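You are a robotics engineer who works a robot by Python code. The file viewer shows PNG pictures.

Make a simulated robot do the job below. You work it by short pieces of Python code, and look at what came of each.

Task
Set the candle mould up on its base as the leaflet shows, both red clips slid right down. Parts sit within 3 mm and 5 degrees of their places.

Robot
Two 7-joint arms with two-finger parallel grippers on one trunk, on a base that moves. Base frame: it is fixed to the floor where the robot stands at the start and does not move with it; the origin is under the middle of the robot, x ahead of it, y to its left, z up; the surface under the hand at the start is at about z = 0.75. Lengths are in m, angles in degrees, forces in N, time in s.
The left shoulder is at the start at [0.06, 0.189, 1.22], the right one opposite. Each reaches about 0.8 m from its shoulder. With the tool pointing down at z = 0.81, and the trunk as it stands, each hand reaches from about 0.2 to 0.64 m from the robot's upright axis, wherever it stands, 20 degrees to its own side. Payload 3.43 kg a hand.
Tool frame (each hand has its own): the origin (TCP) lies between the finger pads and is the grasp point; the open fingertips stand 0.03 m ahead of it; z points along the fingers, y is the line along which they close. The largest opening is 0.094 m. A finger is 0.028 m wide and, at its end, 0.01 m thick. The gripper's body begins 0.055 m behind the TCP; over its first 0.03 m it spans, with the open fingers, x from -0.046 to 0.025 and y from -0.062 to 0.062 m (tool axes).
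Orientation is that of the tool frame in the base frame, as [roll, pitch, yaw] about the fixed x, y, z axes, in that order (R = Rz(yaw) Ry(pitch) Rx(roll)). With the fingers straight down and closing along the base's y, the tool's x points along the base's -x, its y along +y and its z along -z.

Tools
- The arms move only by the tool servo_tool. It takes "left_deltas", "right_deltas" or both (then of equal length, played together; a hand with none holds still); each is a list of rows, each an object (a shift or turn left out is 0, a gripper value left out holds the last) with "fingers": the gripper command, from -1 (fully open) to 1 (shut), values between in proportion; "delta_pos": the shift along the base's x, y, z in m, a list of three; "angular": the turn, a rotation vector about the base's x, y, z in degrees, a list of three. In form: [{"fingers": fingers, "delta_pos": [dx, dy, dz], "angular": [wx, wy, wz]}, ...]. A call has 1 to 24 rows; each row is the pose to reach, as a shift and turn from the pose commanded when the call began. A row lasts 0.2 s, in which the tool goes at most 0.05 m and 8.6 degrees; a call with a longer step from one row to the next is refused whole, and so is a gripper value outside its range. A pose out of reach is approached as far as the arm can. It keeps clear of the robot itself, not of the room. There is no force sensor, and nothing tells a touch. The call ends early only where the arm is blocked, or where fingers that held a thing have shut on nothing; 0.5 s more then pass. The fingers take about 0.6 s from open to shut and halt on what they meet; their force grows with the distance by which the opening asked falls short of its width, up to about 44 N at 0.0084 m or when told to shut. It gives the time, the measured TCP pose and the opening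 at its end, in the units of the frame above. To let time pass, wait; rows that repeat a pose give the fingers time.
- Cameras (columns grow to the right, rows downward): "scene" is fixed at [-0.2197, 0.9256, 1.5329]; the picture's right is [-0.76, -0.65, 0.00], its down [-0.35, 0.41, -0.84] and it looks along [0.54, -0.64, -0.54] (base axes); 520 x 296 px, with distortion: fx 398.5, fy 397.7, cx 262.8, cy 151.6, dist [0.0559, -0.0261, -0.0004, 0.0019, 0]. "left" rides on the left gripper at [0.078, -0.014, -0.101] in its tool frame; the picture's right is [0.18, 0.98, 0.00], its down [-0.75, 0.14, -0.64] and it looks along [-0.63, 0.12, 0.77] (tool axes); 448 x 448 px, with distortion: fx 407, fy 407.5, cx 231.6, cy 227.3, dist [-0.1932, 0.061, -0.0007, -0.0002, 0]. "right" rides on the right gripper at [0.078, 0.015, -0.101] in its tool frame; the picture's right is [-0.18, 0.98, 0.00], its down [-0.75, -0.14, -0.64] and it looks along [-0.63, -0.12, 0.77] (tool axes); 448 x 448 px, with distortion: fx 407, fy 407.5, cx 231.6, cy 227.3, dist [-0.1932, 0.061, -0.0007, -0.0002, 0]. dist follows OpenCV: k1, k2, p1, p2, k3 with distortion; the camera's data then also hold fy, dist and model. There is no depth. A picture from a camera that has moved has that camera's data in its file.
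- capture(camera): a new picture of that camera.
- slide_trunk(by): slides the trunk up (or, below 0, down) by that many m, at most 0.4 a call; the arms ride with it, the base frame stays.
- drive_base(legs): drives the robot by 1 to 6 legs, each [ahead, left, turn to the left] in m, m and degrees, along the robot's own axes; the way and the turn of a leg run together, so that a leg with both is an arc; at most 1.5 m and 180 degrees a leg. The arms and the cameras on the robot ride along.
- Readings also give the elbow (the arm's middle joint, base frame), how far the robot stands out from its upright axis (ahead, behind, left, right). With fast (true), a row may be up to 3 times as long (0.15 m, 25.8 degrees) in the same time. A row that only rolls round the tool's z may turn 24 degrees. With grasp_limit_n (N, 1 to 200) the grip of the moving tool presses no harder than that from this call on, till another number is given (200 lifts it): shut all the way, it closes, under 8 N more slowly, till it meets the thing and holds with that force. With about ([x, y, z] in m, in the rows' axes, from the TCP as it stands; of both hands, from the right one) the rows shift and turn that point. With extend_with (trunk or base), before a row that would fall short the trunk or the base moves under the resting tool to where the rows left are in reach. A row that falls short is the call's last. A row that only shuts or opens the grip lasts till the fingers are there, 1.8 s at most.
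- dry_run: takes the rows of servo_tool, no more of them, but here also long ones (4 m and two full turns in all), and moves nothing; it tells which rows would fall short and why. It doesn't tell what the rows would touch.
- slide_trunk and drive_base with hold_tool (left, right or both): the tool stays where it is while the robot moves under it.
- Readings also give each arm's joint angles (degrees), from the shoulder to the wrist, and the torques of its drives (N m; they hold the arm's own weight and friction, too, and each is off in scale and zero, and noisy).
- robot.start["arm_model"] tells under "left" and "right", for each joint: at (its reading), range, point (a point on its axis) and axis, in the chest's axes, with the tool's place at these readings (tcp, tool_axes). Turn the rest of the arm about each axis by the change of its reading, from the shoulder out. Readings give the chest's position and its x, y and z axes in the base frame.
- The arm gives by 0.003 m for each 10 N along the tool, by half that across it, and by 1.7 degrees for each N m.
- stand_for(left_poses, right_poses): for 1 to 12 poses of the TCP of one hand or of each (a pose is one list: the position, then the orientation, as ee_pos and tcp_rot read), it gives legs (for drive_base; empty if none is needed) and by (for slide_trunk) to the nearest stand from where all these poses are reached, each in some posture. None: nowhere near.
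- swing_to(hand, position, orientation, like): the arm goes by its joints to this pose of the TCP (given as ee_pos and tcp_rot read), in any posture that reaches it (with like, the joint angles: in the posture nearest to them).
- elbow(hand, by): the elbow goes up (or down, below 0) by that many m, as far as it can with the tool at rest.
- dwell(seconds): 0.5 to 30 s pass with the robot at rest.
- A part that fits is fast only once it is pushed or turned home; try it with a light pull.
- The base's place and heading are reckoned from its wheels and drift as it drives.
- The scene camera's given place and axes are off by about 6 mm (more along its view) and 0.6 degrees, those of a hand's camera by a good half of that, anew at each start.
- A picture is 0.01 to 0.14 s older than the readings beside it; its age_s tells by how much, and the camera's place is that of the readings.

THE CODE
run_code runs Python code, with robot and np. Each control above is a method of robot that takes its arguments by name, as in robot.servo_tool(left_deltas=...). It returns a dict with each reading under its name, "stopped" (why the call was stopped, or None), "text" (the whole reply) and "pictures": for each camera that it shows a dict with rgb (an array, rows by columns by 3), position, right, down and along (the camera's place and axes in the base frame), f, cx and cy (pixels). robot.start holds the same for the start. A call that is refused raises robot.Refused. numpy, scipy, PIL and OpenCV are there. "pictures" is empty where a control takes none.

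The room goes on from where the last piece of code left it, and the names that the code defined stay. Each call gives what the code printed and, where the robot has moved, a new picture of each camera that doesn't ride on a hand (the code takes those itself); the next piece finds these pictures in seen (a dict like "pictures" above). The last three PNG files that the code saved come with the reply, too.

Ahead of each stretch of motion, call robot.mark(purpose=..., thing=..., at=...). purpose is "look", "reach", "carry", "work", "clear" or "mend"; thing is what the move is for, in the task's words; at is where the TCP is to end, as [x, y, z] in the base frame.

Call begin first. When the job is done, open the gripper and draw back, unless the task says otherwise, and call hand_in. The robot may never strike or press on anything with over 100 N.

Request:
begin()

```text
The code runs in /workdir/runs/start0.
time: 0.0
left_ee_pos: [0.431, 0.3261, 1.0104]
left_tcp_rot: [179.9, 0.1, 179.9]
left_gripper_width: 0.0938
left_joint angles: [19.6, 33.5, 18.5, 96.7, -0.3, 31.7, -19.4]
left_joint torques: [0.41, -15.28, -8.87, -3.42, -0.22, -0.1, 0.1]
left_elbow: [0.2795, 0.2681, 1.4234]
right_ee_pos: [0.3392, -0.0759, 1.0343]
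right_tcp_rot: [179.9, 0.1, 179.9]
right_gripper_width: 0.094
right_joint angles: [-21.2, 16.5, 24.0, 117.0, 0.4, 22.9, 20.8]
right_joint torques: [0.38, -9.2, -6.71, -2.78, -0.02, 0.07, 0.07]
right_elbow: [0.2255, -0.1251, 1.4716]
trunk travel left (down, up): [-0.792, 0.198]
robot x, y, heading: [0.001, -0.0007, 0.2]
stands out: [0.482, 0.232, 0.387, 0.273]
chest position: [-0.0095, 0.0008, 1.2223]
chest axes: [[1.0, 0.0, 0.0083], [0.0, 1.0, -0.0008], [-0.0083, 0.0008, 1.0]]
at 0 s; pictures: scene
```

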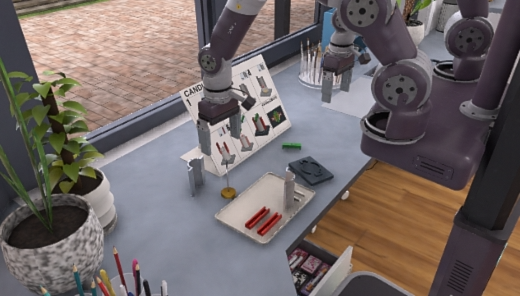

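```python
from PIL import Image
import cv2
def save(p,name,s=2,crop=None):
    im=Image.fromarray(p['rgb'])
    if crop: im=im.crop(crop)
    im=im.resize((int(im.width*s),int(im.height*s)),Image.LANCZOS); im.save(name)
print(robot.start.keys())
P={}
for c in ['scene','left','right']:
    r=robot.capture(camera=c); P[c]=r['pictures'][c]
    print({k:v for k,v in P[c].items() if k!='rgb'})
save(P['scene'],'s.png',5,(160,40,370,260)); save(P['left'],'l.png'); save(P['right'],'r.png')
print(robot.start['arm_model'])
```

```text
dict_keys(['stopped', 'text', 'time', 'left_ee_pos', 'left_tcp_rot', 'left_gripper_width', 'left_joint angles', 'left_joint torques', 'left_elbow', 'right_ee_pos', 'right_tcp_rot', 'right_gripper_width', 'right_joint angles', 'right_joint torques', 'right_elbow', 'trunk travel left (down, up)', 'robot x, y, heading', 'stands out', 'chest position', 'chest axes', 'pictures', 'arm_model'])
{'position': array([-0.2197,  0.9256,  1.5329]), 'right': array([-0.7615, -0.6482,  0.    ]), 'down': array([-0.3515,  0.4129, -0.8402]), 'along': array([ 0.5446, -0.6398, -0.5423]), 'f': 398.5, 'cx': 262.8, 'cy': 151.6, 'fy': 397.7, 'dist': array([ 0.0559, -0.0261, -0.0004,  0.0019,  0.    ]), 'model': 'radial', 'age_s': 0.02}
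{'position': array([0.3528, 0.3105, 1.1099]), 'right': array([-1.857e-01,  9.826e-01,  1.000e-04]), 'down': array([0.7533, 0.1423, 0.6421]), 'along': array([ 0.6309,  0.1193, -0.7666]), 'f': 407.0, 'cx': 231.6, 'cy': 227.3, 'fy': 407.5, 'dist': array([-0.1932,  0.061 , -0.0007, -0.0002,  0.    ]), 'model': 'radial', 'age_s': 0.02}
{'position': array([ 0.2618, -0.0614,  1.1358]), 'right': array([ 1.843e-01,  9.829e-01, -6.000e-04]), 'down': array([ 0.7526, -0.1407,  0.6432]), 'along': array([ 0.6321, -0.1189, -0.7657]), 'f': 407.0, 'cx': 231.6, 'cy': 227.3, 'fy': 407.5, 'dist': array([-0.1932,  0.061 , -0.0007, -0.0002,  0.    ]), 'model': 'radial', 'age_s': 0.026}
{'left': {'at': [19.62, 33.48, 18.48, 96.71, -0.29, 31.71, -19.36], 'range': [[-129.0, 129.0], [-18.0, 155.0], [-26.0, 95.0], [2.0, 147.0], [-164.0, 164.0], [-115.0, 55.0], [-172.0, 172.0]], 'point': [[0.0693, 0.188, -0.1015], [0.0701, 0.1879, -0.0015], [0.1537, 0.2172, 0.1303], [0.2922, 0.2663, 0.1997], [0.362, 0.2914, 0.1432], [0.4508, 0.3236, -0.0146], [0.4497, 0.3237, -0.0846]], 'axis': [[0.0083, -0.0008, 1.0], [-0.3357, 0.942, 0.0035], [-0.3357, 0.942, 0.0035], [-0.3357, 0.942, 0.0035], [-0.4827, -0.1752, 0.8581], [-0.3315, 0.9434, 0.0061], [0.0155, -0.0011, 0.9999]], 'slides': [False, False, False, False, False, False, False], 'tcp': [0.4476, 0.3238, -0.2196], 'tool_axes': [[-0.9999, -0.0001, 0.0155], [-0.0001, 1.0, 0.0011], [-0.0155, 0.0011, -0.9999]]}, 'right': {'at': [-21.18, 16.49, 24.02, 116.99, 0.43, 22.88, 20.78], 'range': [[-129.0, 129.0], [-18.0, 155.0], [-26.0, 95.0], [2.0, 147.0], [-164.0, 164.0], [-115.0, 55.0], [-172.0, 172.0]], 'point': [[0.0693, -0.1897, -0.1018], [0.0701, -0.1898, -0.0018], [0.1134, -0.1736, 0.1501], [0.2349, -0.1269, 0.2473], [0.2951, -0.1033, 0.1802], [0.3594, -0.0777, 0.0097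], [0.3583, -0.0776, -0.0603]], 'axis': [[-0.0083, 0.0008, -1.0], [-0.3613, 0.9324, 0.0037], [-0.3613, 0.9324, 0.0037], [-0.3613, 0.9324, 0.0037], [0.3493, 0.139, -0.9266], [-0.3548, 0.9349, 0.0065], [-0.0153, 0.0012, -0.9999]], 'slides': [False, False, False, False, False, False, False], 'tcp': [0.3562, -0.0775, -0.1952], 'tool_axes': [[-0.9999, 0.0, 0.0153], [0.0, 1.0, 0.0012], [-0.0153, 0.0012, -0.9999]]}}
at 0 s; pictures: s.png, l.png, r.png
```

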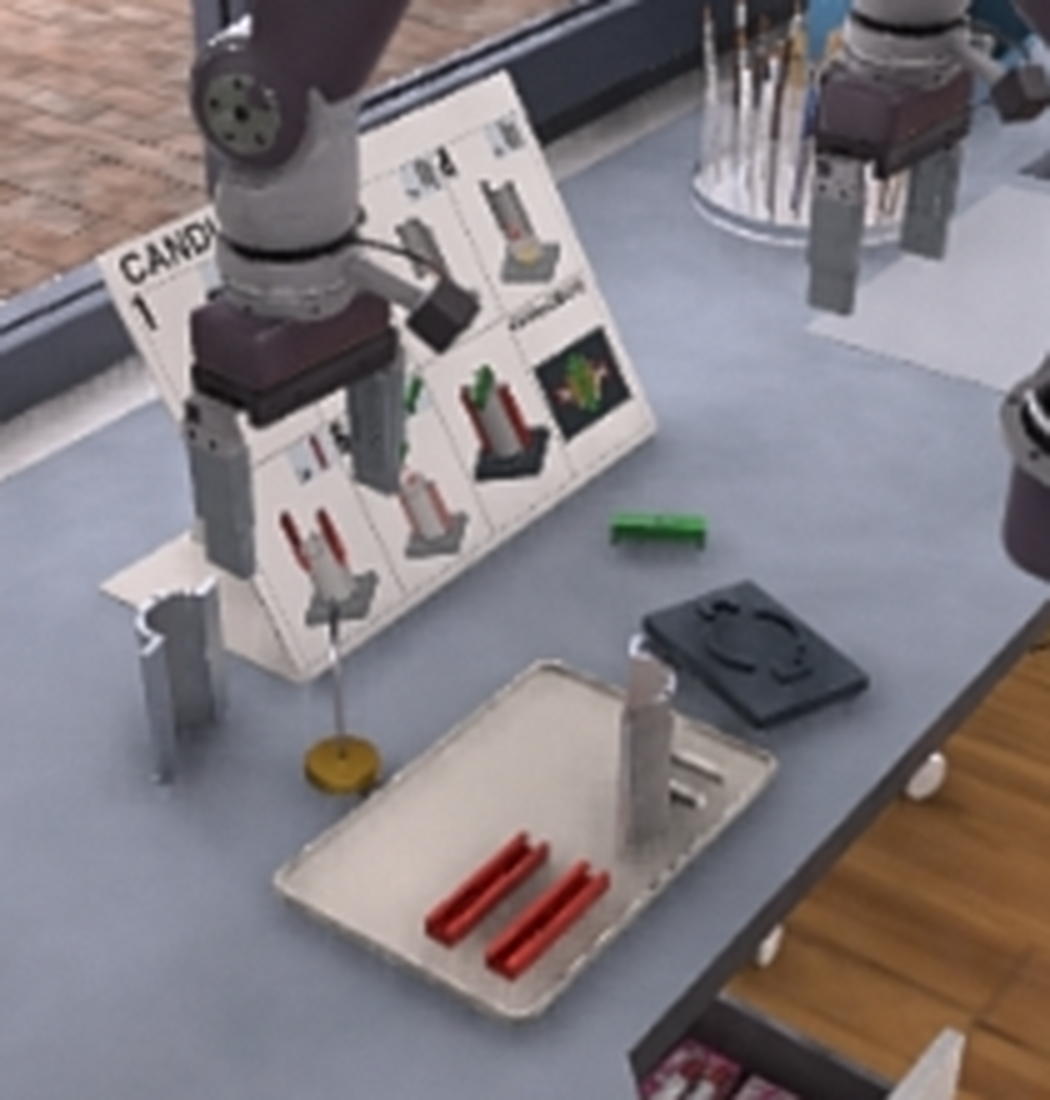

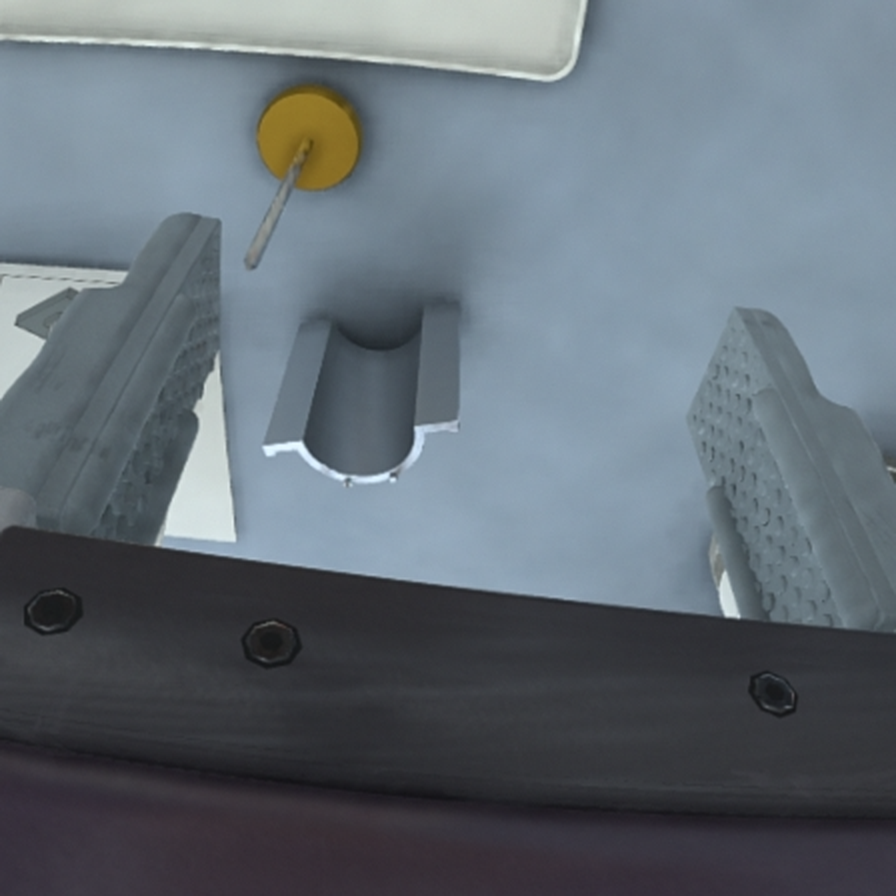

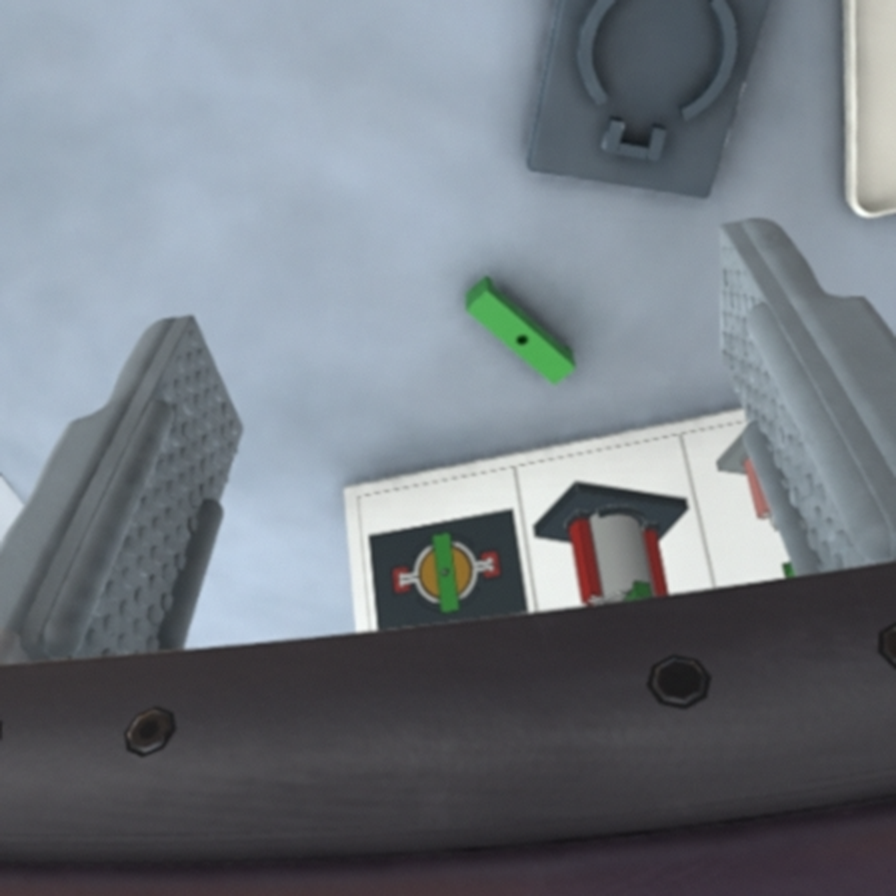

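```python
from scipy.spatial.transform import Rotation as Rot
def K_(p): return np.array([[p['f'],0,p['cx']],[0,p['fy'],p['cy']],[0,0,1.]])
def Rc(p): return np.array([p['right'],p['down'],p['along']],float)
def ray(p,uv):
    n=cv2.undistortPointsIter(np.array([[uv]],float),K_(p),np.array(p['dist']),None,None,(3,100,1e-9))[0,0]
    d=Rc(p).T@np.array([n[0],n[1],1.]); return np.array(p['position'],float),d/np.linalg.norm(d)
def onz(p,uv,z):
    o,d=ray(p,uv); return o+d*(z-o[2])/d[2]
def proj(p,X):
    X=np.atleast_2d(np.array(X,float)); Y=(X-p['position'])@Rc(p).T
    return cv2.projectPoints(Y,np.zeros(3),np.zeros(3),K_(p),np.array(p['dist']))[0][:,0]
def tri(obs):
    A=np.zeros((3,3));b=np.zeros(3)
    for p,uv in obs:
        o,d=ray(p,uv);M=np.eye(3)-np.outer(d,d);A+=M;b+=M@o
    X=np.linalg.solve(A,b)
    return X,[np.round(proj(p,X)[0]-uv,1) for p,uv in obs]
np.set_printoptions(precision=4,suppress=True,linewidth=150)
S=P['scene'];L=P['left'];R=P['right']
P0=dict(P)
sc=lambda u,v:(160+(u+.5)/5-.5,40+(v+.5)/5-.5)
h=lambda u,v:((u+.5)/2-.5,(v+.5)/2-.5)
print('leaf corner', tri([(S,sc(657,428)),(R,h(345,488))]))
print('green hole', tri([(S,sc(658,520)),(R,h(522,340))]))
print('pin base', tri([(S,sc(342,755)),(L,h(307,144))]))
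print('pin top', tri([(S,sc(333,610)),(L,h(251,264))]))
for n,uv in dict(leafL=(303,680),leafR=(657,428),b1=(642,618),b2=(748,580),b3=(868,680),b4=(762,718),t1=(275,880),t2=(545,660),t3=(778,760),t4=(522,1020),half2=(645,850),c1a=(440,940),c1b=(540,850),c2a=(500,975),c2b=(600,885),half1=(190,750)).items():
    print(n,onz(S,sc(*uv),0.755))
for z in [0.9,0.95,1.0]: print(onz(S,sc(505,70),z),onz(S,sc(98,255),z))
save(S,'s.png',10,(235,45,300,140))
save(S,'s2.png',10,(235,150,340,245))
```

```text
leaf corner (array([ 0.5857, -0.1964,  0.7651]), [array([0.7, 0.8]), array([0.9, 3.1])])
green hole (array([ 0.492 , -0.0726,  0.7762]), [array([0.8, 0.7]), array([1.2, 3.2])])
pin base (array([0.4752, 0.2685, 0.7777]), [array([0.7, 0.2]), array([1.3, 2.5])])
pin top (array([0.4779, 0.2673, 0.8823]), [array([0.5, 0.2]), array([1. , 2.4])])
leafL [0.5737 0.2099 0.755 ]
leafR [ 0.6022 -0.2143  0.755 ]
b1 [0.4476 0.0078 0.755 ]
b2 [ 0.4195 -0.0787  0.755 ]
b3 [ 0.2911 -0.031   0.755 ]
b4 [0.3205 0.0481 0.755 ]
t1 [0.4466 0.3569 0.755 ]
t2 [0.4668 0.0893 0.755 ]
t3 [0.2885 0.0773 0.755 ]
t4 [0.2678 0.3482 0.755 ]
half2 [0.3002 0.1982 0.755 ]
c1a [0.3412 0.3318 0.755 ]
c1b [0.347  0.2381 0.755 ]
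c2a [0.2982 0.3307 0.755 ]
c2b [0.3015 0.239  0.755 ]
half1 [0.5745 0.3077 0.755 ]
[ 0.9768 -0.4637  0.9   ] [0.9391 0.058  0.9   ]
[ 0.8823 -0.3539  0.95  ] [0.8476 0.1266 0.95  ]
[ 0.7877 -0.2442  1.    ] [0.756  0.1951 1.    ]
at 0 s; pictures: s.png, s2.png
```

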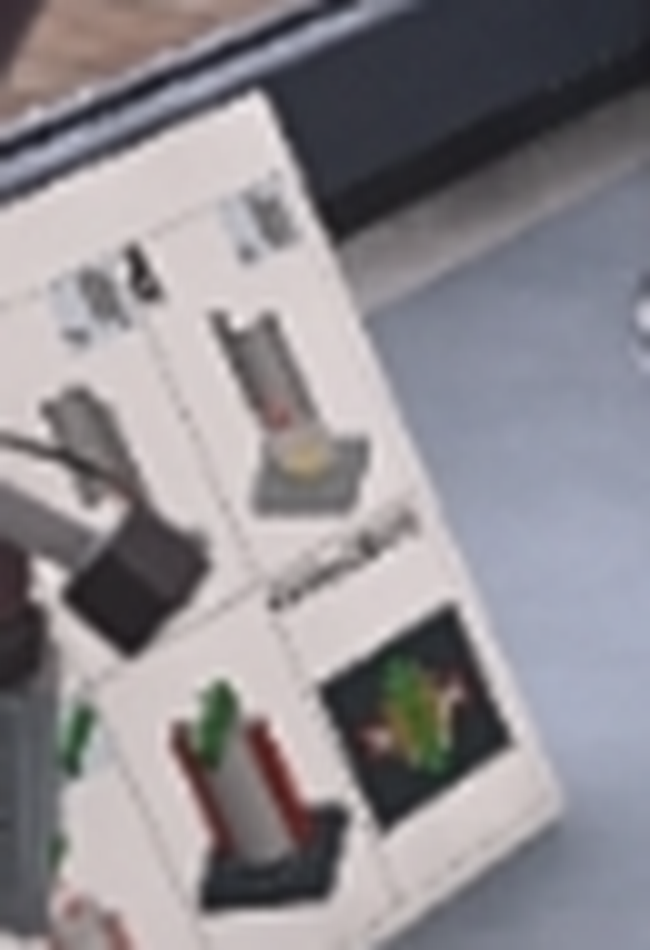

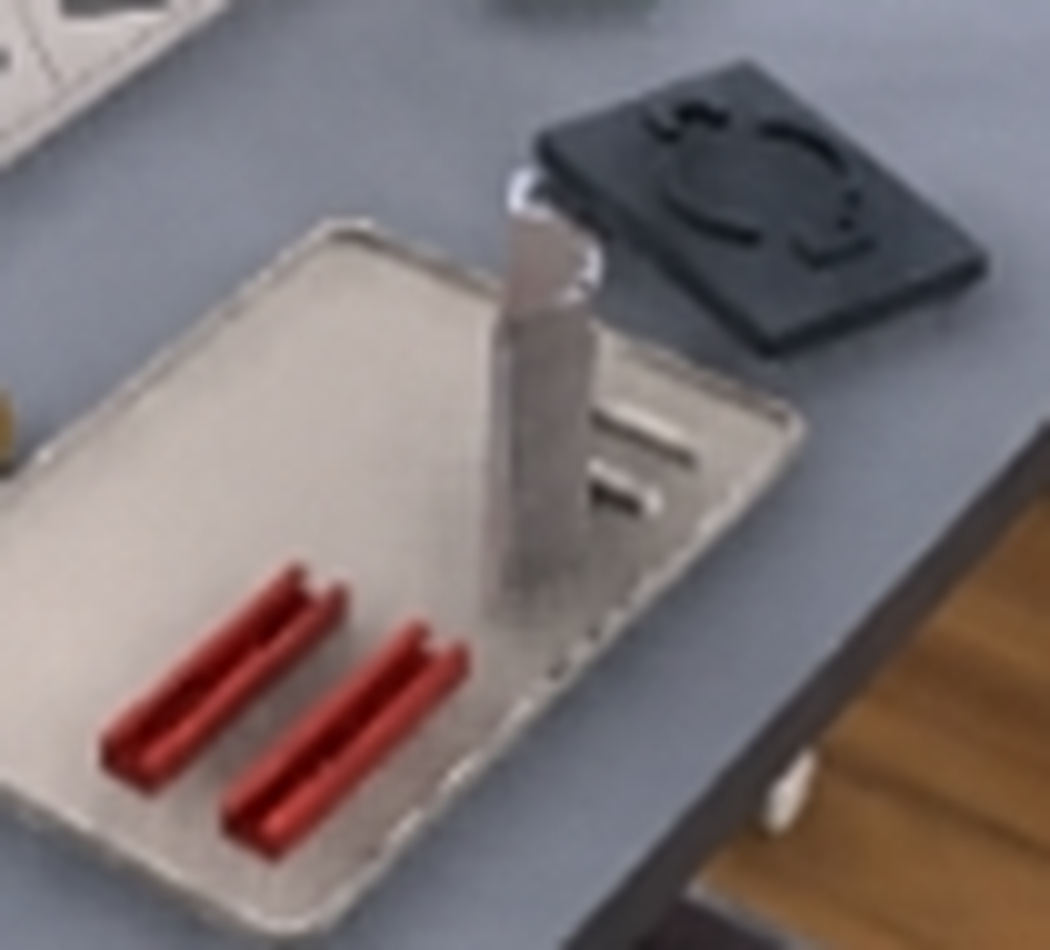

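```python
from scipy.spatial.transform import Slerp
def rpy(a): return Rot.from_euler('xyz',a,degrees=True)
cmd={s:[np.array(robot.start[s+'_ee_pos'],float),rpy(robot.start[s+'_tcp_rot'])] for s in ['left','right']}
grip={'left':-1.,'right':-1.}
last=robot.start
DOWN=rpy([180,0,180])
def Rz(a): return Rot.from_euler('z',a,degrees=True)
def Ry(a): return Rot.from_euler('y',a,degrees=True)
def Rx(a): return Rot.from_euler('x',a,degrees=True)
def ori(yaw=0,tilt=0): return Rz(yaw)*Ry(-tilt)*DOWN
def fw(w): return float(np.clip(1-2*w/0.094,-1,1))
def plan(side,wps,v=0.035,w=7.0):
    # wps: list of (pos,rot,fingers[,v]); returns absolute rows
    p,r=cmd[side];g=grip[side];out=[]
    for wp in wps:
        p1=p if wp[0] is None else np.array(wp[0],float); r1=r if wp[1] is None else wp[1]; g1=g if wp[2] is None else wp[2]
        vv=wp[3] if len(wp)>3 else v
        dr=(r1*r.inv()).as_rotvec()
        n=max(1,int(np.ceil(max(np.linalg.norm(p1-p)/vv,np.degrees(np.linalg.norm(dr))/w)-1e-6)))
        for i in range(1,n+1):
            t=i/n; out.append((p+(p1-p)*t,Rot.from_rotvec(dr*t)*r,g+(g1-g)*t))
        p,r,g=p1,r1,g1
    return out
def rel(side,rows):
    p,r=cmd[side]
    return [dict(fingers=float(g),delta_pos=[float(x) for x in q-p],angular=[float(x) for x in (s*r.inv()).as_rotvec(degrees=True)]) for q,s,g in rows]
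def show(side,r=None):
    r=r or last
    print(side,'t',r['time'],'pos',r[side+'_ee_pos'],'rot',r[side+'_tcp_rot'],'w',r[side+'_gripper_width'],'err mm',np.round(1000*(np.array(r[side+'_ee_pos'])-cmd[side][0]),1),'deg',np.round((rpy(r[side+'_tcp_rot'])*cmd[side][1].inv()).as_rotvec(degrees=True),2),'stopped',r['stopped'])
    print('   q',r[side+'_joint angles'],'tau',r[side+'_joint torques'])
def run(rowsd,quiet=False,**kw):
    global last
    n=max(len(x) for x in rowsd.values())
    rowsd={s:x+[x[-1]]*(n-len(x)) for s,x in rowsd.items()}
    for i in range(0,n,24):
        a={s+'_deltas':rel(s,x[i:i+24]) for s,x in rowsd.items()}
        last=robot.servo_tool(**a,**kw)
        for s,x in rowsd.items():
            e=x[i:i+24][-1]; cmd[s]=[e[0],e[1]]; grip[s]=e[2]
        if last['stopped']:
            print(last['text'])
            for s in rowsd: cmd[s]=[np.array(last[s+'_ee_pos'],float),rpy(last[s+'_tcp_rot'])]
            break
    if not quiet:
        for s in rowsd: show(s)
    return last
def go(side,wps,v=0.035,w=7.0,**kw): return run({side:plan(side,wps,v,w)},**kw)
def dry(side,wps):
    rows=plan(side,wps,0.15,25)
    return robot.dry_run(**{side+'_deltas':rel(side,rows)})['text']
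pics={}
def cap(c,name,s=2,flip=False):
    r=robot.capture(camera=c);p=r['pictures'][c]
    if c!='scene':
        src=r if c+'_ee_pos' in r else last
        p['tcp']=np.array(src[c+'_ee_pos'],float);p['rot']=rpy(src[c+'_tcp_rot'])
    p['cam']=c
    pics[name]=p; save(p,name+'.png',s); return p
wp=[([0.42,0.01,1.06],ori(3,40),None)]
print(dry('right',wp))
robot.mark(purpose='look',thing='leaflet',at=wp[0][0])
go('right',wp)
p=cap('right','r1')
Image.fromarray(p['rgb'][::-1,::-1]).resize((1344,1344),Image.LANCZOS).save('r1.png')
```

```text
every row is in reach
right t 2.5 pos [0.4226, 0.0092, 1.0584] rot [-180.0, 40.0, -176.9] w 0.094 err mm [ 2.6 -0.8 -1.6] deg [-0.   0.   0.1] stopped None
   q [-38.3, -13.6, 77.3, 80.4, -85.4, 21.6, 113.6] tau [0.83, -8.06, -9.17, -4.36, -0.29, 0.28, 0.12]
at 2 s; pictures: scene, r1.png
```

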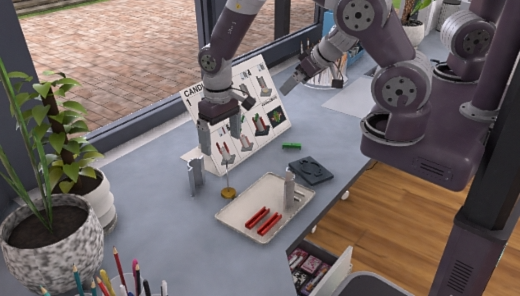

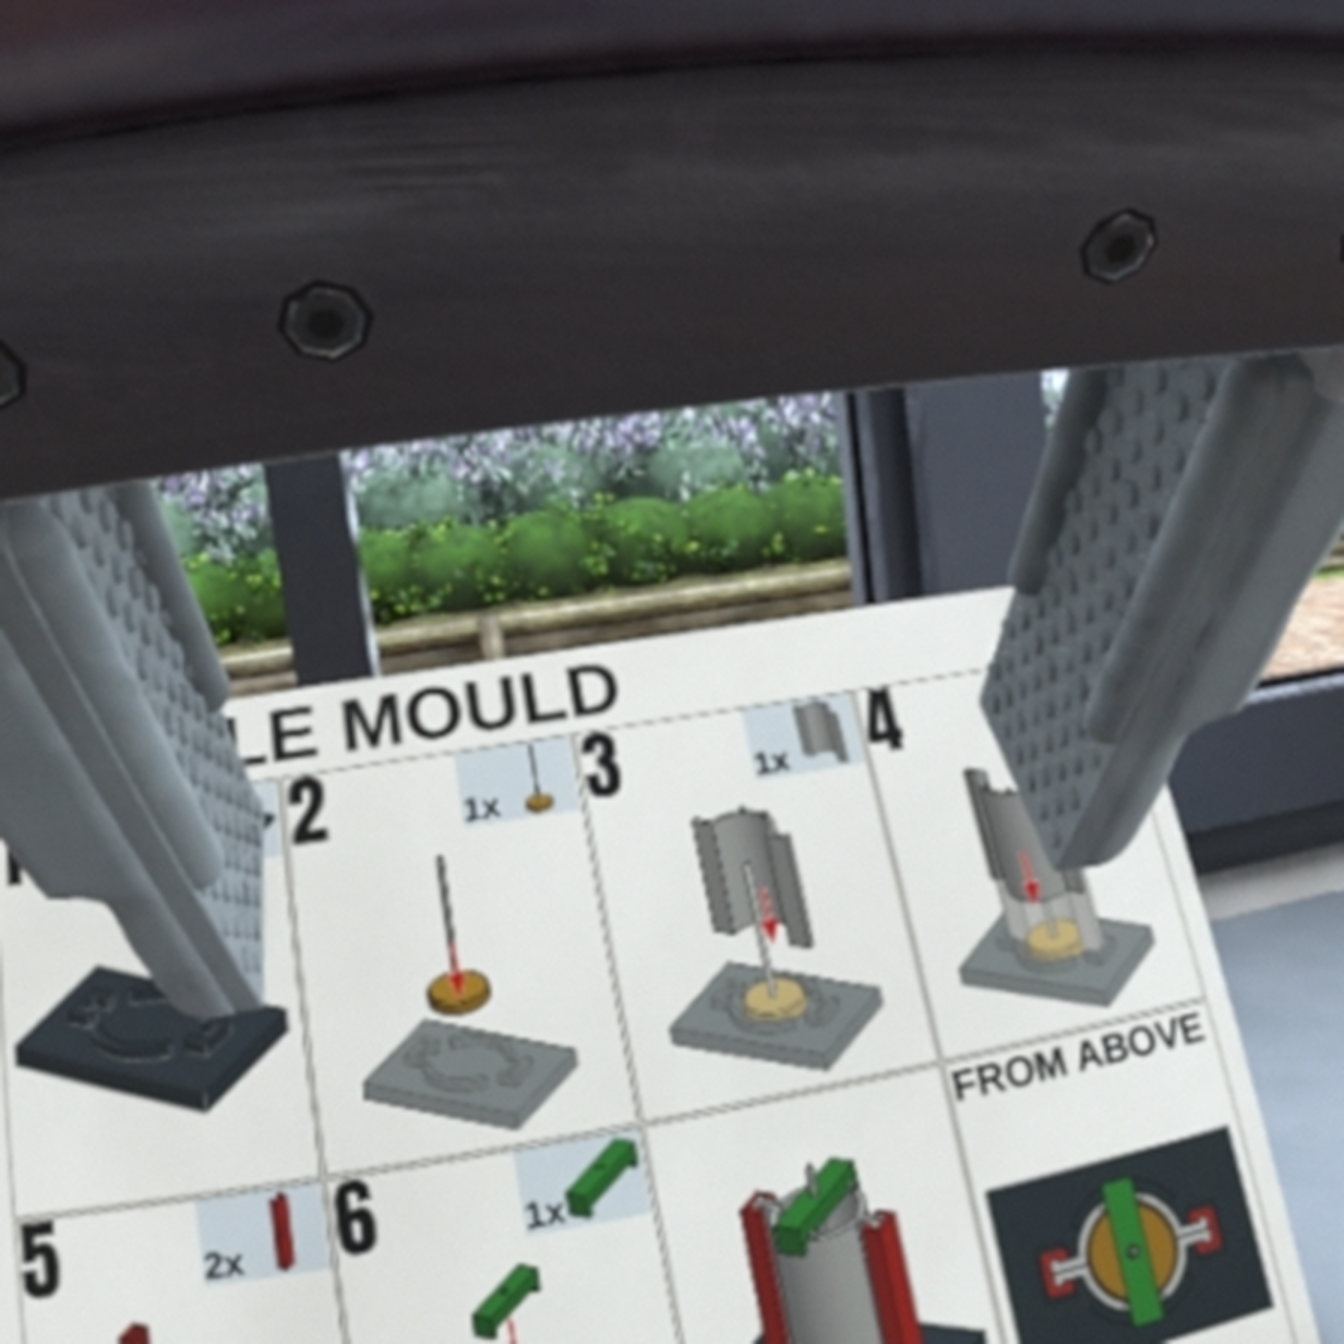

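```python
wp=[([0.46,0.07,0.985],ori(3,24),None)]
print(dry('right',wp))
robot.mark(purpose='look',thing='leaflet',at=wp[0][0])
go('right',wp)
p=cap('right','r2')
Image.fromarray(p['rgb'][:260][::-1,::-1]).resize((448*4,260*4),Image.LANCZOS).save('r2.png')
Image.fromarray(pics['r1']['rgb'][:90,10:130][::-1,::-1]).resize((1200,900),Image.LANCZOS).save('a.png')
save(P0['right'],'b.png',12,(180,245,270,320))
```

```text
every row is in reach
right t 3.6 pos [0.4611, 0.0702, 0.9827] rot [-179.5, 23.9, -176.7] w 0.094 err mm [ 1.1  0.2 -2.3] deg [-0.46  0.07  0.1 ] stopped None
   q [-37.8, 30.6, 38.2, 79.5, -48.2, 18.1, 79.1] tau [0.65, -13.53, -8.65, -3.54, -0.13, -0.03, 0.1]
at 4 s; pictures: scene, r2.png, a.png, b.png
```

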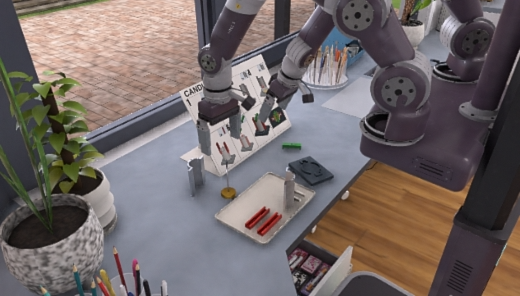

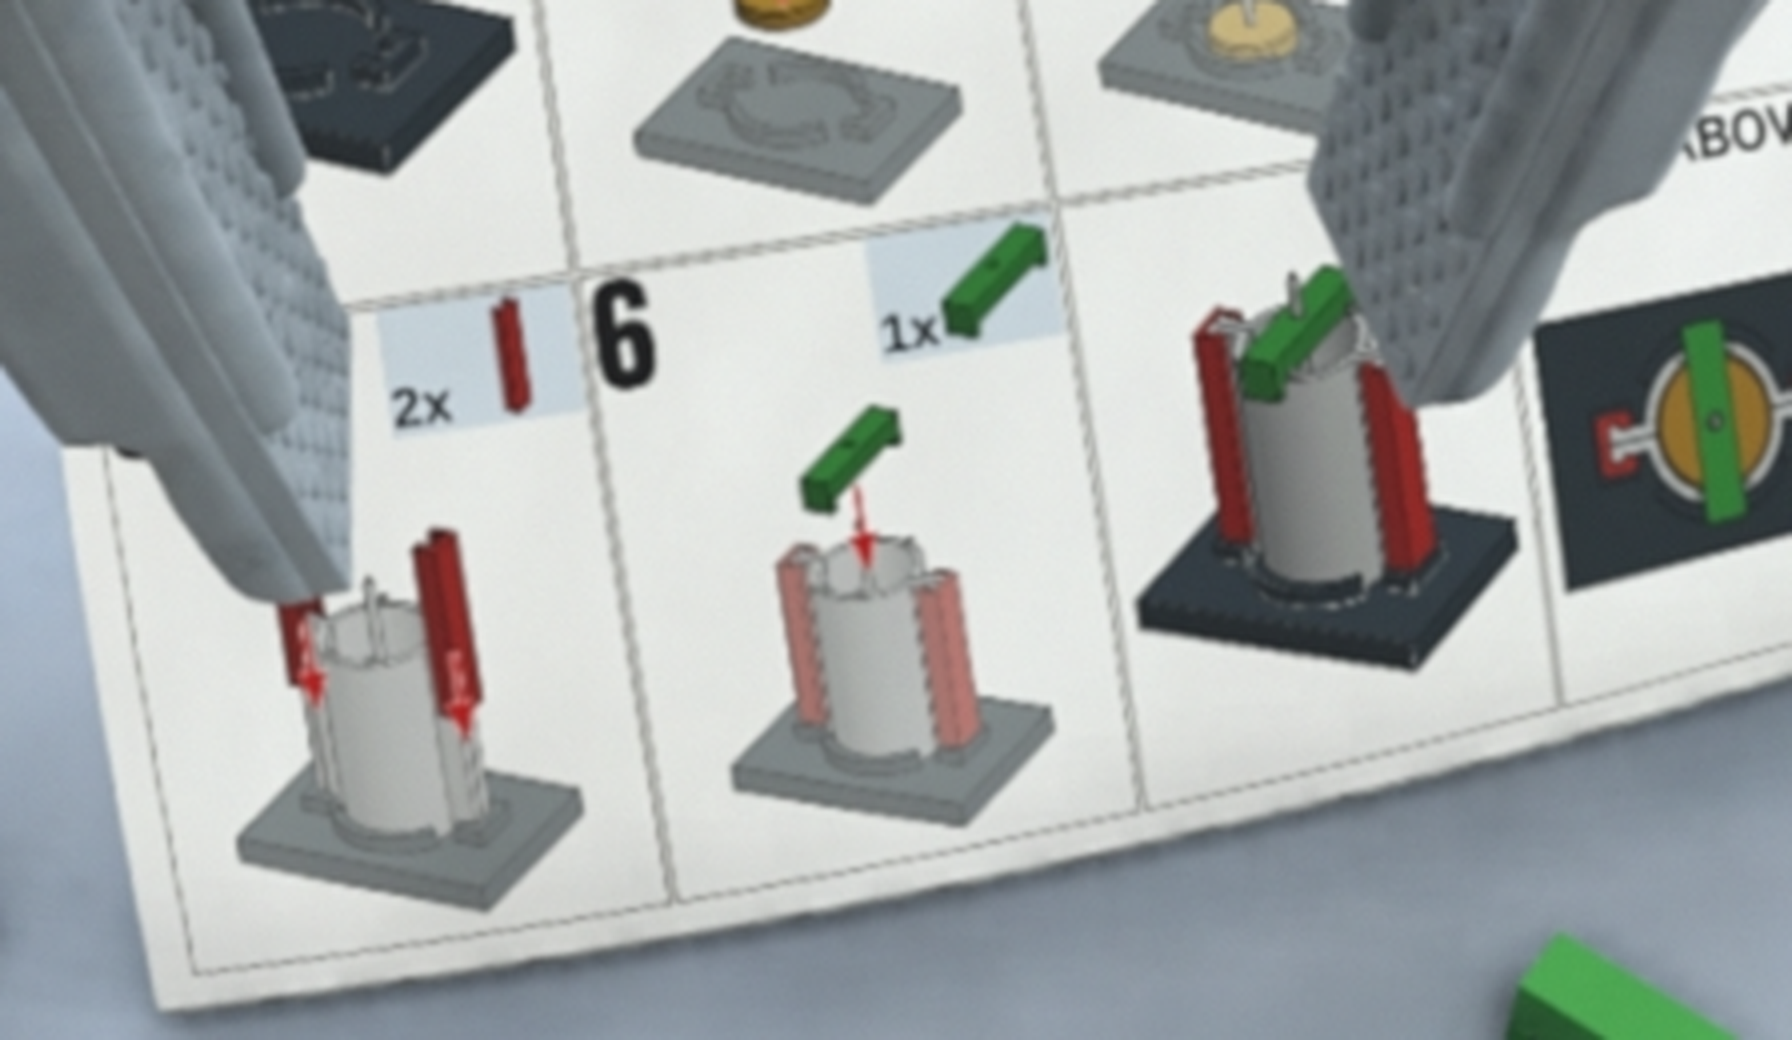

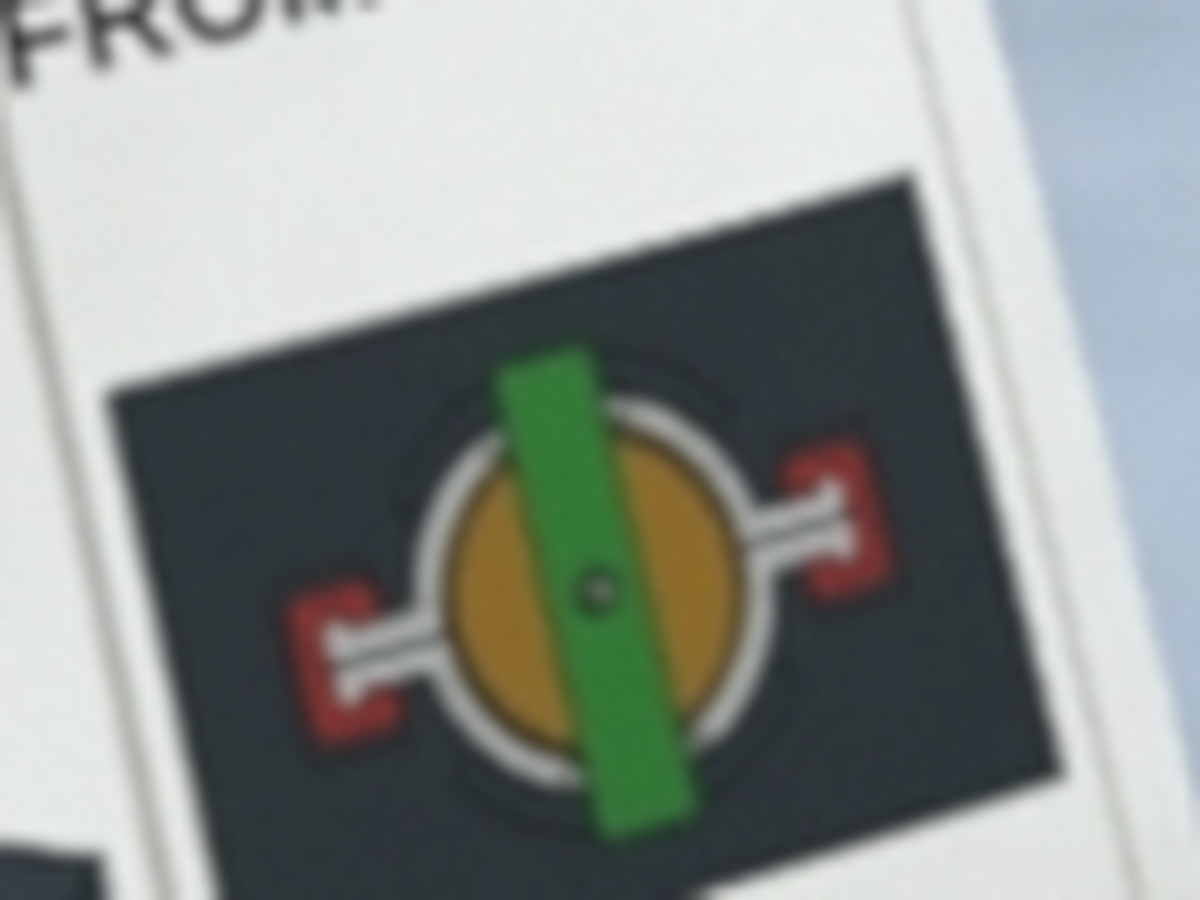

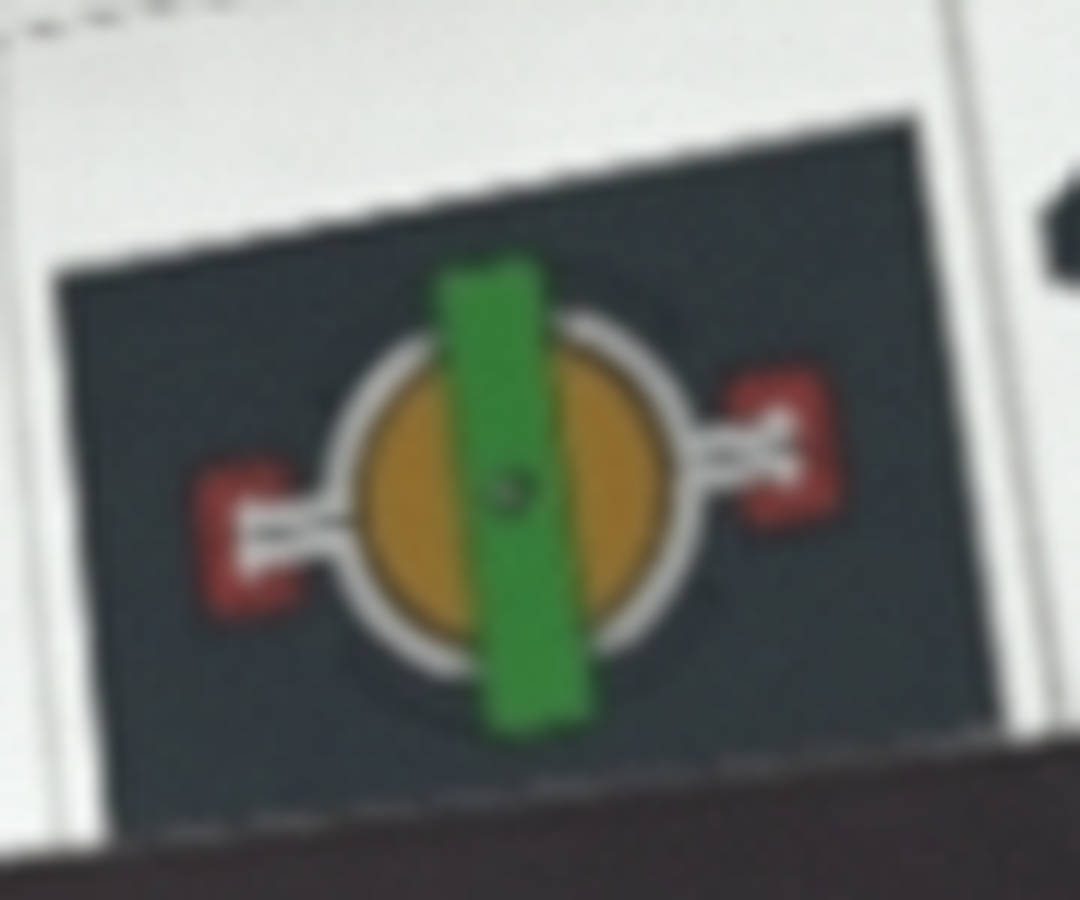

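```python
wr=[([0.352,-0.025,0.875],ori(30,0),None)]
wl=[([0.468,0.268,0.935],ori(0,0),fw(0.07))]
print(dry('right',wr),dry('left',wl))
robot.mark(purpose='reach',thing='wick pin',at=wl[0][0])
rr=plan('right',wr); rl=plan('left',wl,v=0.102/len(rr)+1e-3)
run({'right':rr,'left':rl})
p=cap('right','r3',3); p=cap('left','l1',3)
print(robot.capture(camera='left').keys())
```

```text
every row is in reach every row is in reach
right t 6.3 pos [0.3498, -0.0254, 0.871] rot [-179.2, 0.3, -149.9] w 0.094 err mm [-2.2 -0.4 -4. ] deg [-0.54 -0.66  0.1 ] stopped None
   q [-28.8, 65.5, -7.9, 120.8, -20.3, 1.6, 18.9] tau [0.55, -12.95, -5.92, -0.53, 0.04, 0.12, 0.04]
left t 6.3 pos [0.4682, 0.2665, 0.9326] rot [179.9, 0.1, 179.9] w 0.0698 err mm [ 0.2 -1.5 -2.4] deg [ 0.1 -0.1 -0.1] stopped None
   q [10.4, 47.0, 18.8, 88.3, -0.2, 26.2, -10.3] tau [1.09, -16.26, -8.99, -3.04, -0.2, -0.24, 0.08]
dict_keys(['stopped', 'text', 'taken', 'pictures'])
at 6 s; pictures: scene, r3.png, l1.png
```

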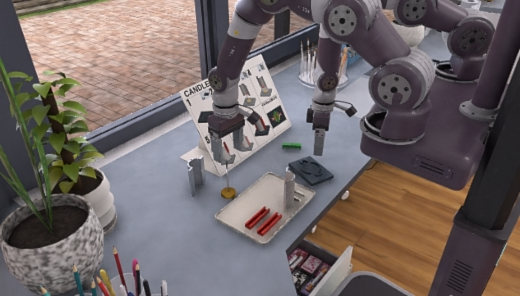

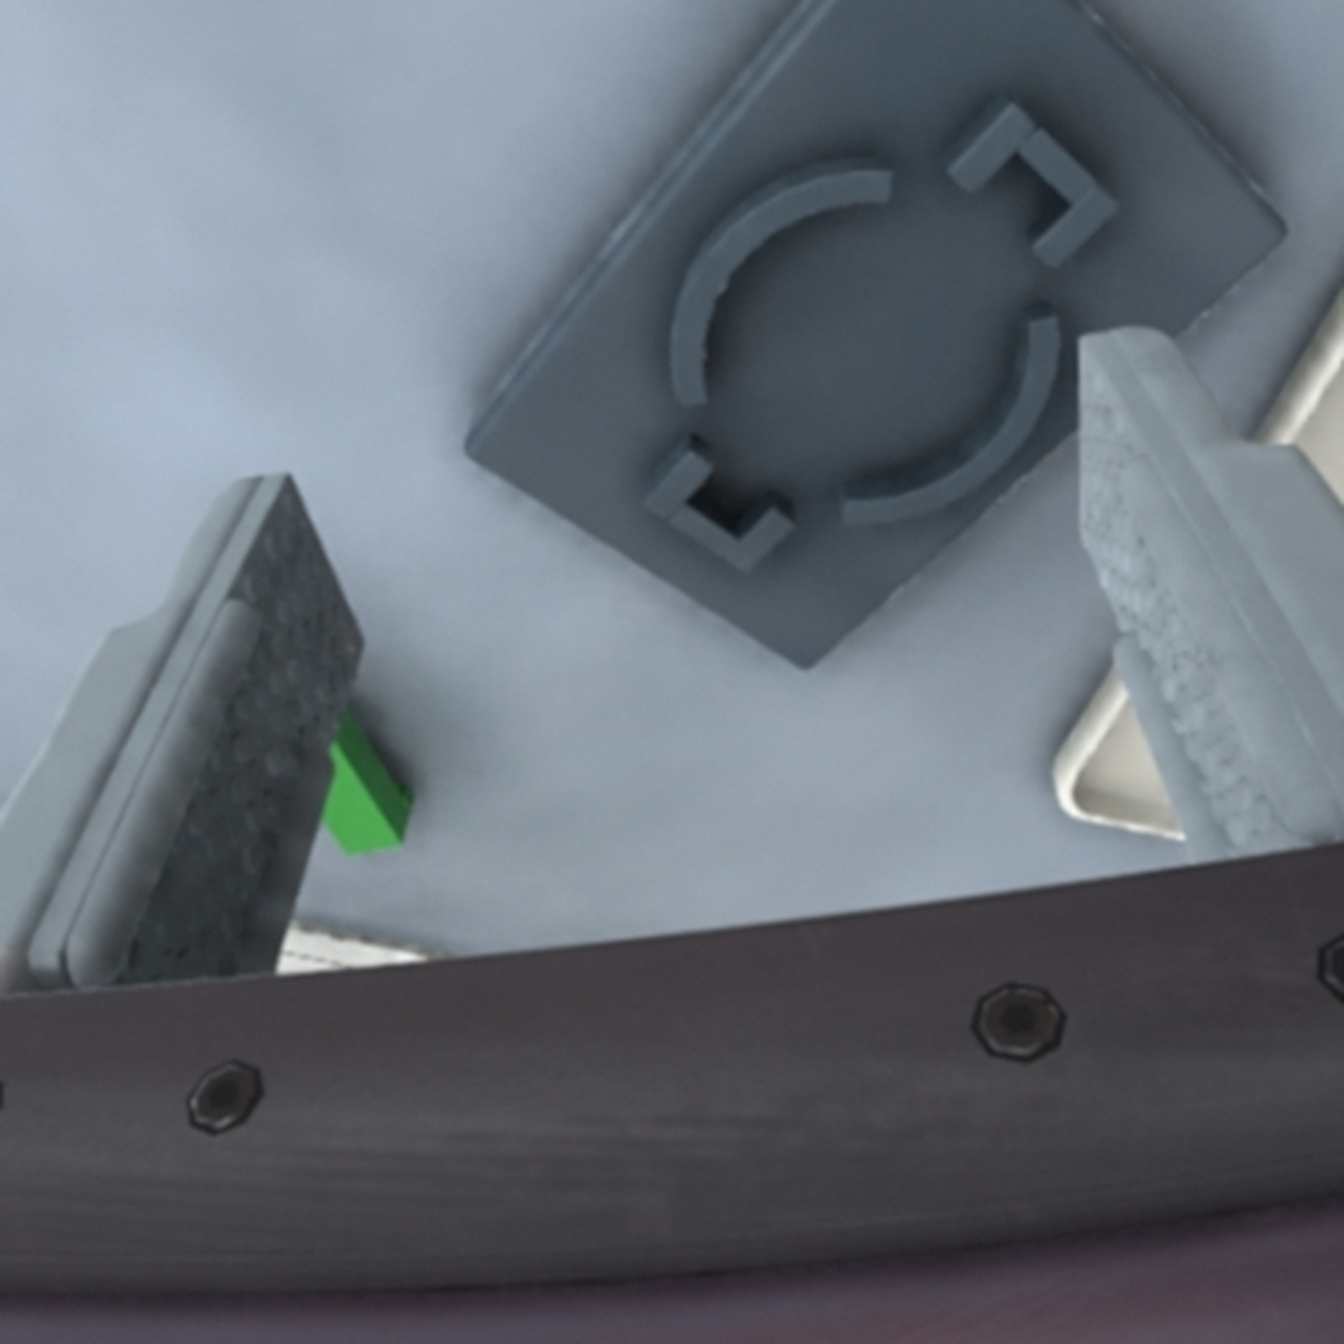

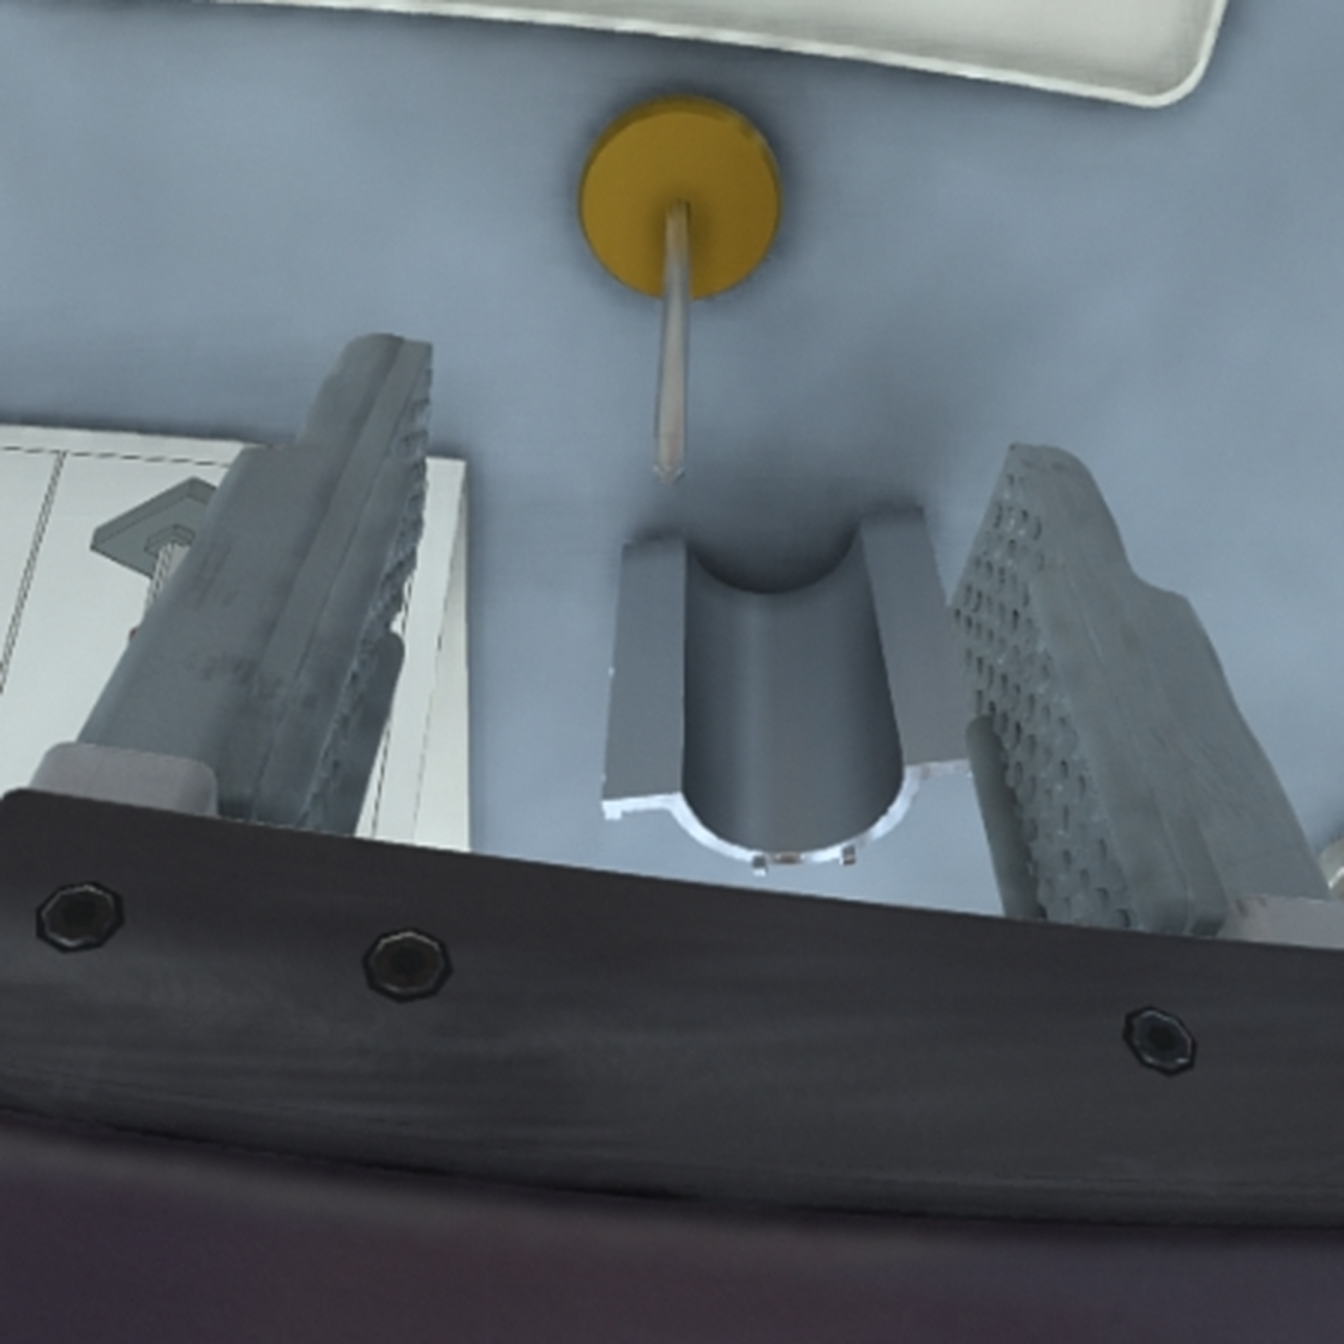

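```python
print(last['text'])
for n,c in [('l0','left'),('r0','right')]:
    p=P0[c];p['tcp']=np.array(robot.start[c+'_ee_pos']);p['rot']=rpy(robot.start[c+'_tcp_rot']);p['cam']=c;pics[n]=p
pics['s0']=P0['scene'];pics['s0']['cam']='scene'
for n,p in pics.items():
    if 'tcp' in p: print(n,p['rot'].inv().apply(p['position']-p['tcp']),p['rot'].inv().apply(Rc(p)).ravel())
print(robot.capture(camera='left')['text'])
t3=lambda u,v:((u+.5)/3-.5,(v+.5)/3-.5)
l0,l1=pics['l0'],pics['l1']
print('pin base',tri([(l0,h(307,144)),(l1,t3(678,205))]))
print('pin top',tri([(l0,h(250,267)),(l1,t3(669,482))]))
print('flange top L',tri([(l0,h(263,447)),(l1,t3(603,801))]))
print('flange top Lin',tri([(l0,h(303,441)),(l1,t3(681,793))]))
print('flange top Rin',tri([(l0,h(415,426)),(l1,t3(903,767))]))
print('flange bot L',tri([(l0,h(301,323)),(l1,t3(624,546))]))
print('flange bot R',tri([(l0,h(459,303)),(l1,t3(921,508))]))
print('tray',tri([(l0,h(560,78)),(l1,t3(1175,101))]))
```

```text
time: 6.3
left_ee_pos: [0.4682, 0.2665, 0.9326]
left_tcp_rot: [179.9, 0.1, 179.9]
left_gripper_width: 0.0698
left_joint angles: [10.4, 47.0, 18.8, 88.3, -0.2, 26.2, -10.3]
left_joint torques: [1.09, -16.26, -8.99, -3.04, -0.2, -0.24, 0.08]
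left_elbow: [0.3284, 0.2402, 1.3599]
right_ee_pos: [0.3498, -0.0254, 0.871]
right_tcp_rot: [-179.2, 0.3, -149.9]
right_gripper_width: 0.094
right_joint angles: [-28.8, 65.5, -7.9, 120.8, -20.3, 1.6, 18.9]
right_joint torques: [0.55, -12.95, -5.92, -0.53, 0.04, 0.12, 0.04]
right_elbow: [0.3186, -0.047, 1.3443]
left joints allow a turn about the tool's z of: [160.0, -180.0]
right joints allow a turn about the tool's z of: [180.0, -180.0]
trunk travel left (down, up): [-0.792, 0.198]
robot x, y, heading: [0.001, -0.0007, 0.2]
stands out: [0.516, 0.232, 0.316, 0.277]
chest position: [-0.0099, 0.0004, 1.2213]
chest axes: [[1.0, 0.0, 0.0077], [0.0, 1.0, -0.0008], [-0.0077, 0.0008, 1.0]]
r1 [ 0.0783  0.0152 -0.103 ] [-0.185   0.9827  0.0013 -0.753  -0.1409 -0.6427 -0.6314 -0.12    0.7662]
r2 [ 0.0781  0.0128 -0.1031] [-0.1835  0.9831  0.0011 -0.7529 -0.1398 -0.6431 -0.632  -0.1187  0.7658]
r3 [ 0.0764  0.013  -0.1001] [-0.1808  0.9835  0.0005 -0.7526 -0.138  -0.6438 -0.6331 -0.1168  0.7652]
l1 [ 0.0768 -0.0136 -0.1011] [ 0.1863  0.9825  0.0021 -0.7533  0.144  -0.6417 -0.6308  0.118   0.7669]
l0 [ 0.078  -0.0156 -0.0997] [ 0.1874  0.9823  0.0013 -0.7542  0.1447 -0.6405 -0.6294  0.1191  0.7679]
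r0 [ 0.0772  0.0145 -0.1016] [-0.1826  0.9832  0.0026 -0.754  -0.1383 -0.6421 -0.631  -0.1191  0.7666]
taken
pin base (array([0.4791, 0.2652, 0.7619]), [array([0. , 0.1]), array([ 0. , -0.2])])
pin top (array([0.4794, 0.2658, 0.881 ]), [array([-0.5,  1.8]), array([ 0.7, -2.6])])
flange top L (array([0.5772, 0.2678, 0.8513]), [array([-0.2,  0.3]), array([ 0.2, -0.4])])
flange top Lin (array([0.5722, 0.2839, 0.8502]), [array([-0.4,  0.7]), array([ 0.5, -1. ])])
flange top Rin (array([0.557 , 0.3286, 0.8492]), [array([-0.5,  1. ]), array([ 0.6, -1.3])])
flange bot L (array([0.5776, 0.268 , 0.7521]), [array([-0.4,  1. ]), array([ 0.4, -1.2])])
flange bot R (array([0.5525, 0.3458, 0.7495]), [array([-0.1,  0.4]), array([ 0.1, -0.5])])
tray (array([0.4317, 0.3659, 0.7646]), [array([0., 1.]), array([ 0.1, -1.3])])
at 6 s; pictures: none, as the robot has not moved
```

```python
print(last['pictures'].keys())
for c,n in [('left','l1'),('right','r3')]:
    p=robot.capture(camera=c)['pictures'][c]
    print(p['position'],pics[n]['position'],p['along'],pics[n]['along'],p['age_s'],pics[n]['age_s'])
    a=cv2.cvtColor(p['rgb'],cv2.COLOR_RGB2GRAY).astype(np.float32)[:200,150:350];b=cv2.cvtColor(pics[n]['rgb'],cv2.COLOR_RGB2GRAY).astype(np.float32)[:200,150:350]
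    print(cv2.findTransformECC(a,b,np.eye(2,3,dtype=np.float32),cv2.MOTION_TRANSLATION)[1][:,2],np.std(a-b))
print(robot.dry_run(left_deltas=[{}]))
print([x for x in dir(robot) if not x.startswith('_')])
```

```text
dict_keys([])
[0.3912 0.2529 1.0335] [0.3912 0.2529 1.0335] [ 0.6323  0.1182 -0.7656] [ 0.6323  0.1182 -0.7656] 0.022 0.022
[ 0.0015 -0.0018] 1.083187
[ 0.276  -0.0515  0.9705] [ 0.276  -0.0515  0.9705] [ 0.6151  0.2092 -0.7602] [ 0.6151  0.2092 -0.7602] 0.028 0.028
[-0.0152 -0.0045] 1.8798532
{'stopped': None, 'text': 'every row is in reach', 'every row is in reach': '', 'pictures': {}}
['Refused', 'start']
at 6 s; pictures: scene
```

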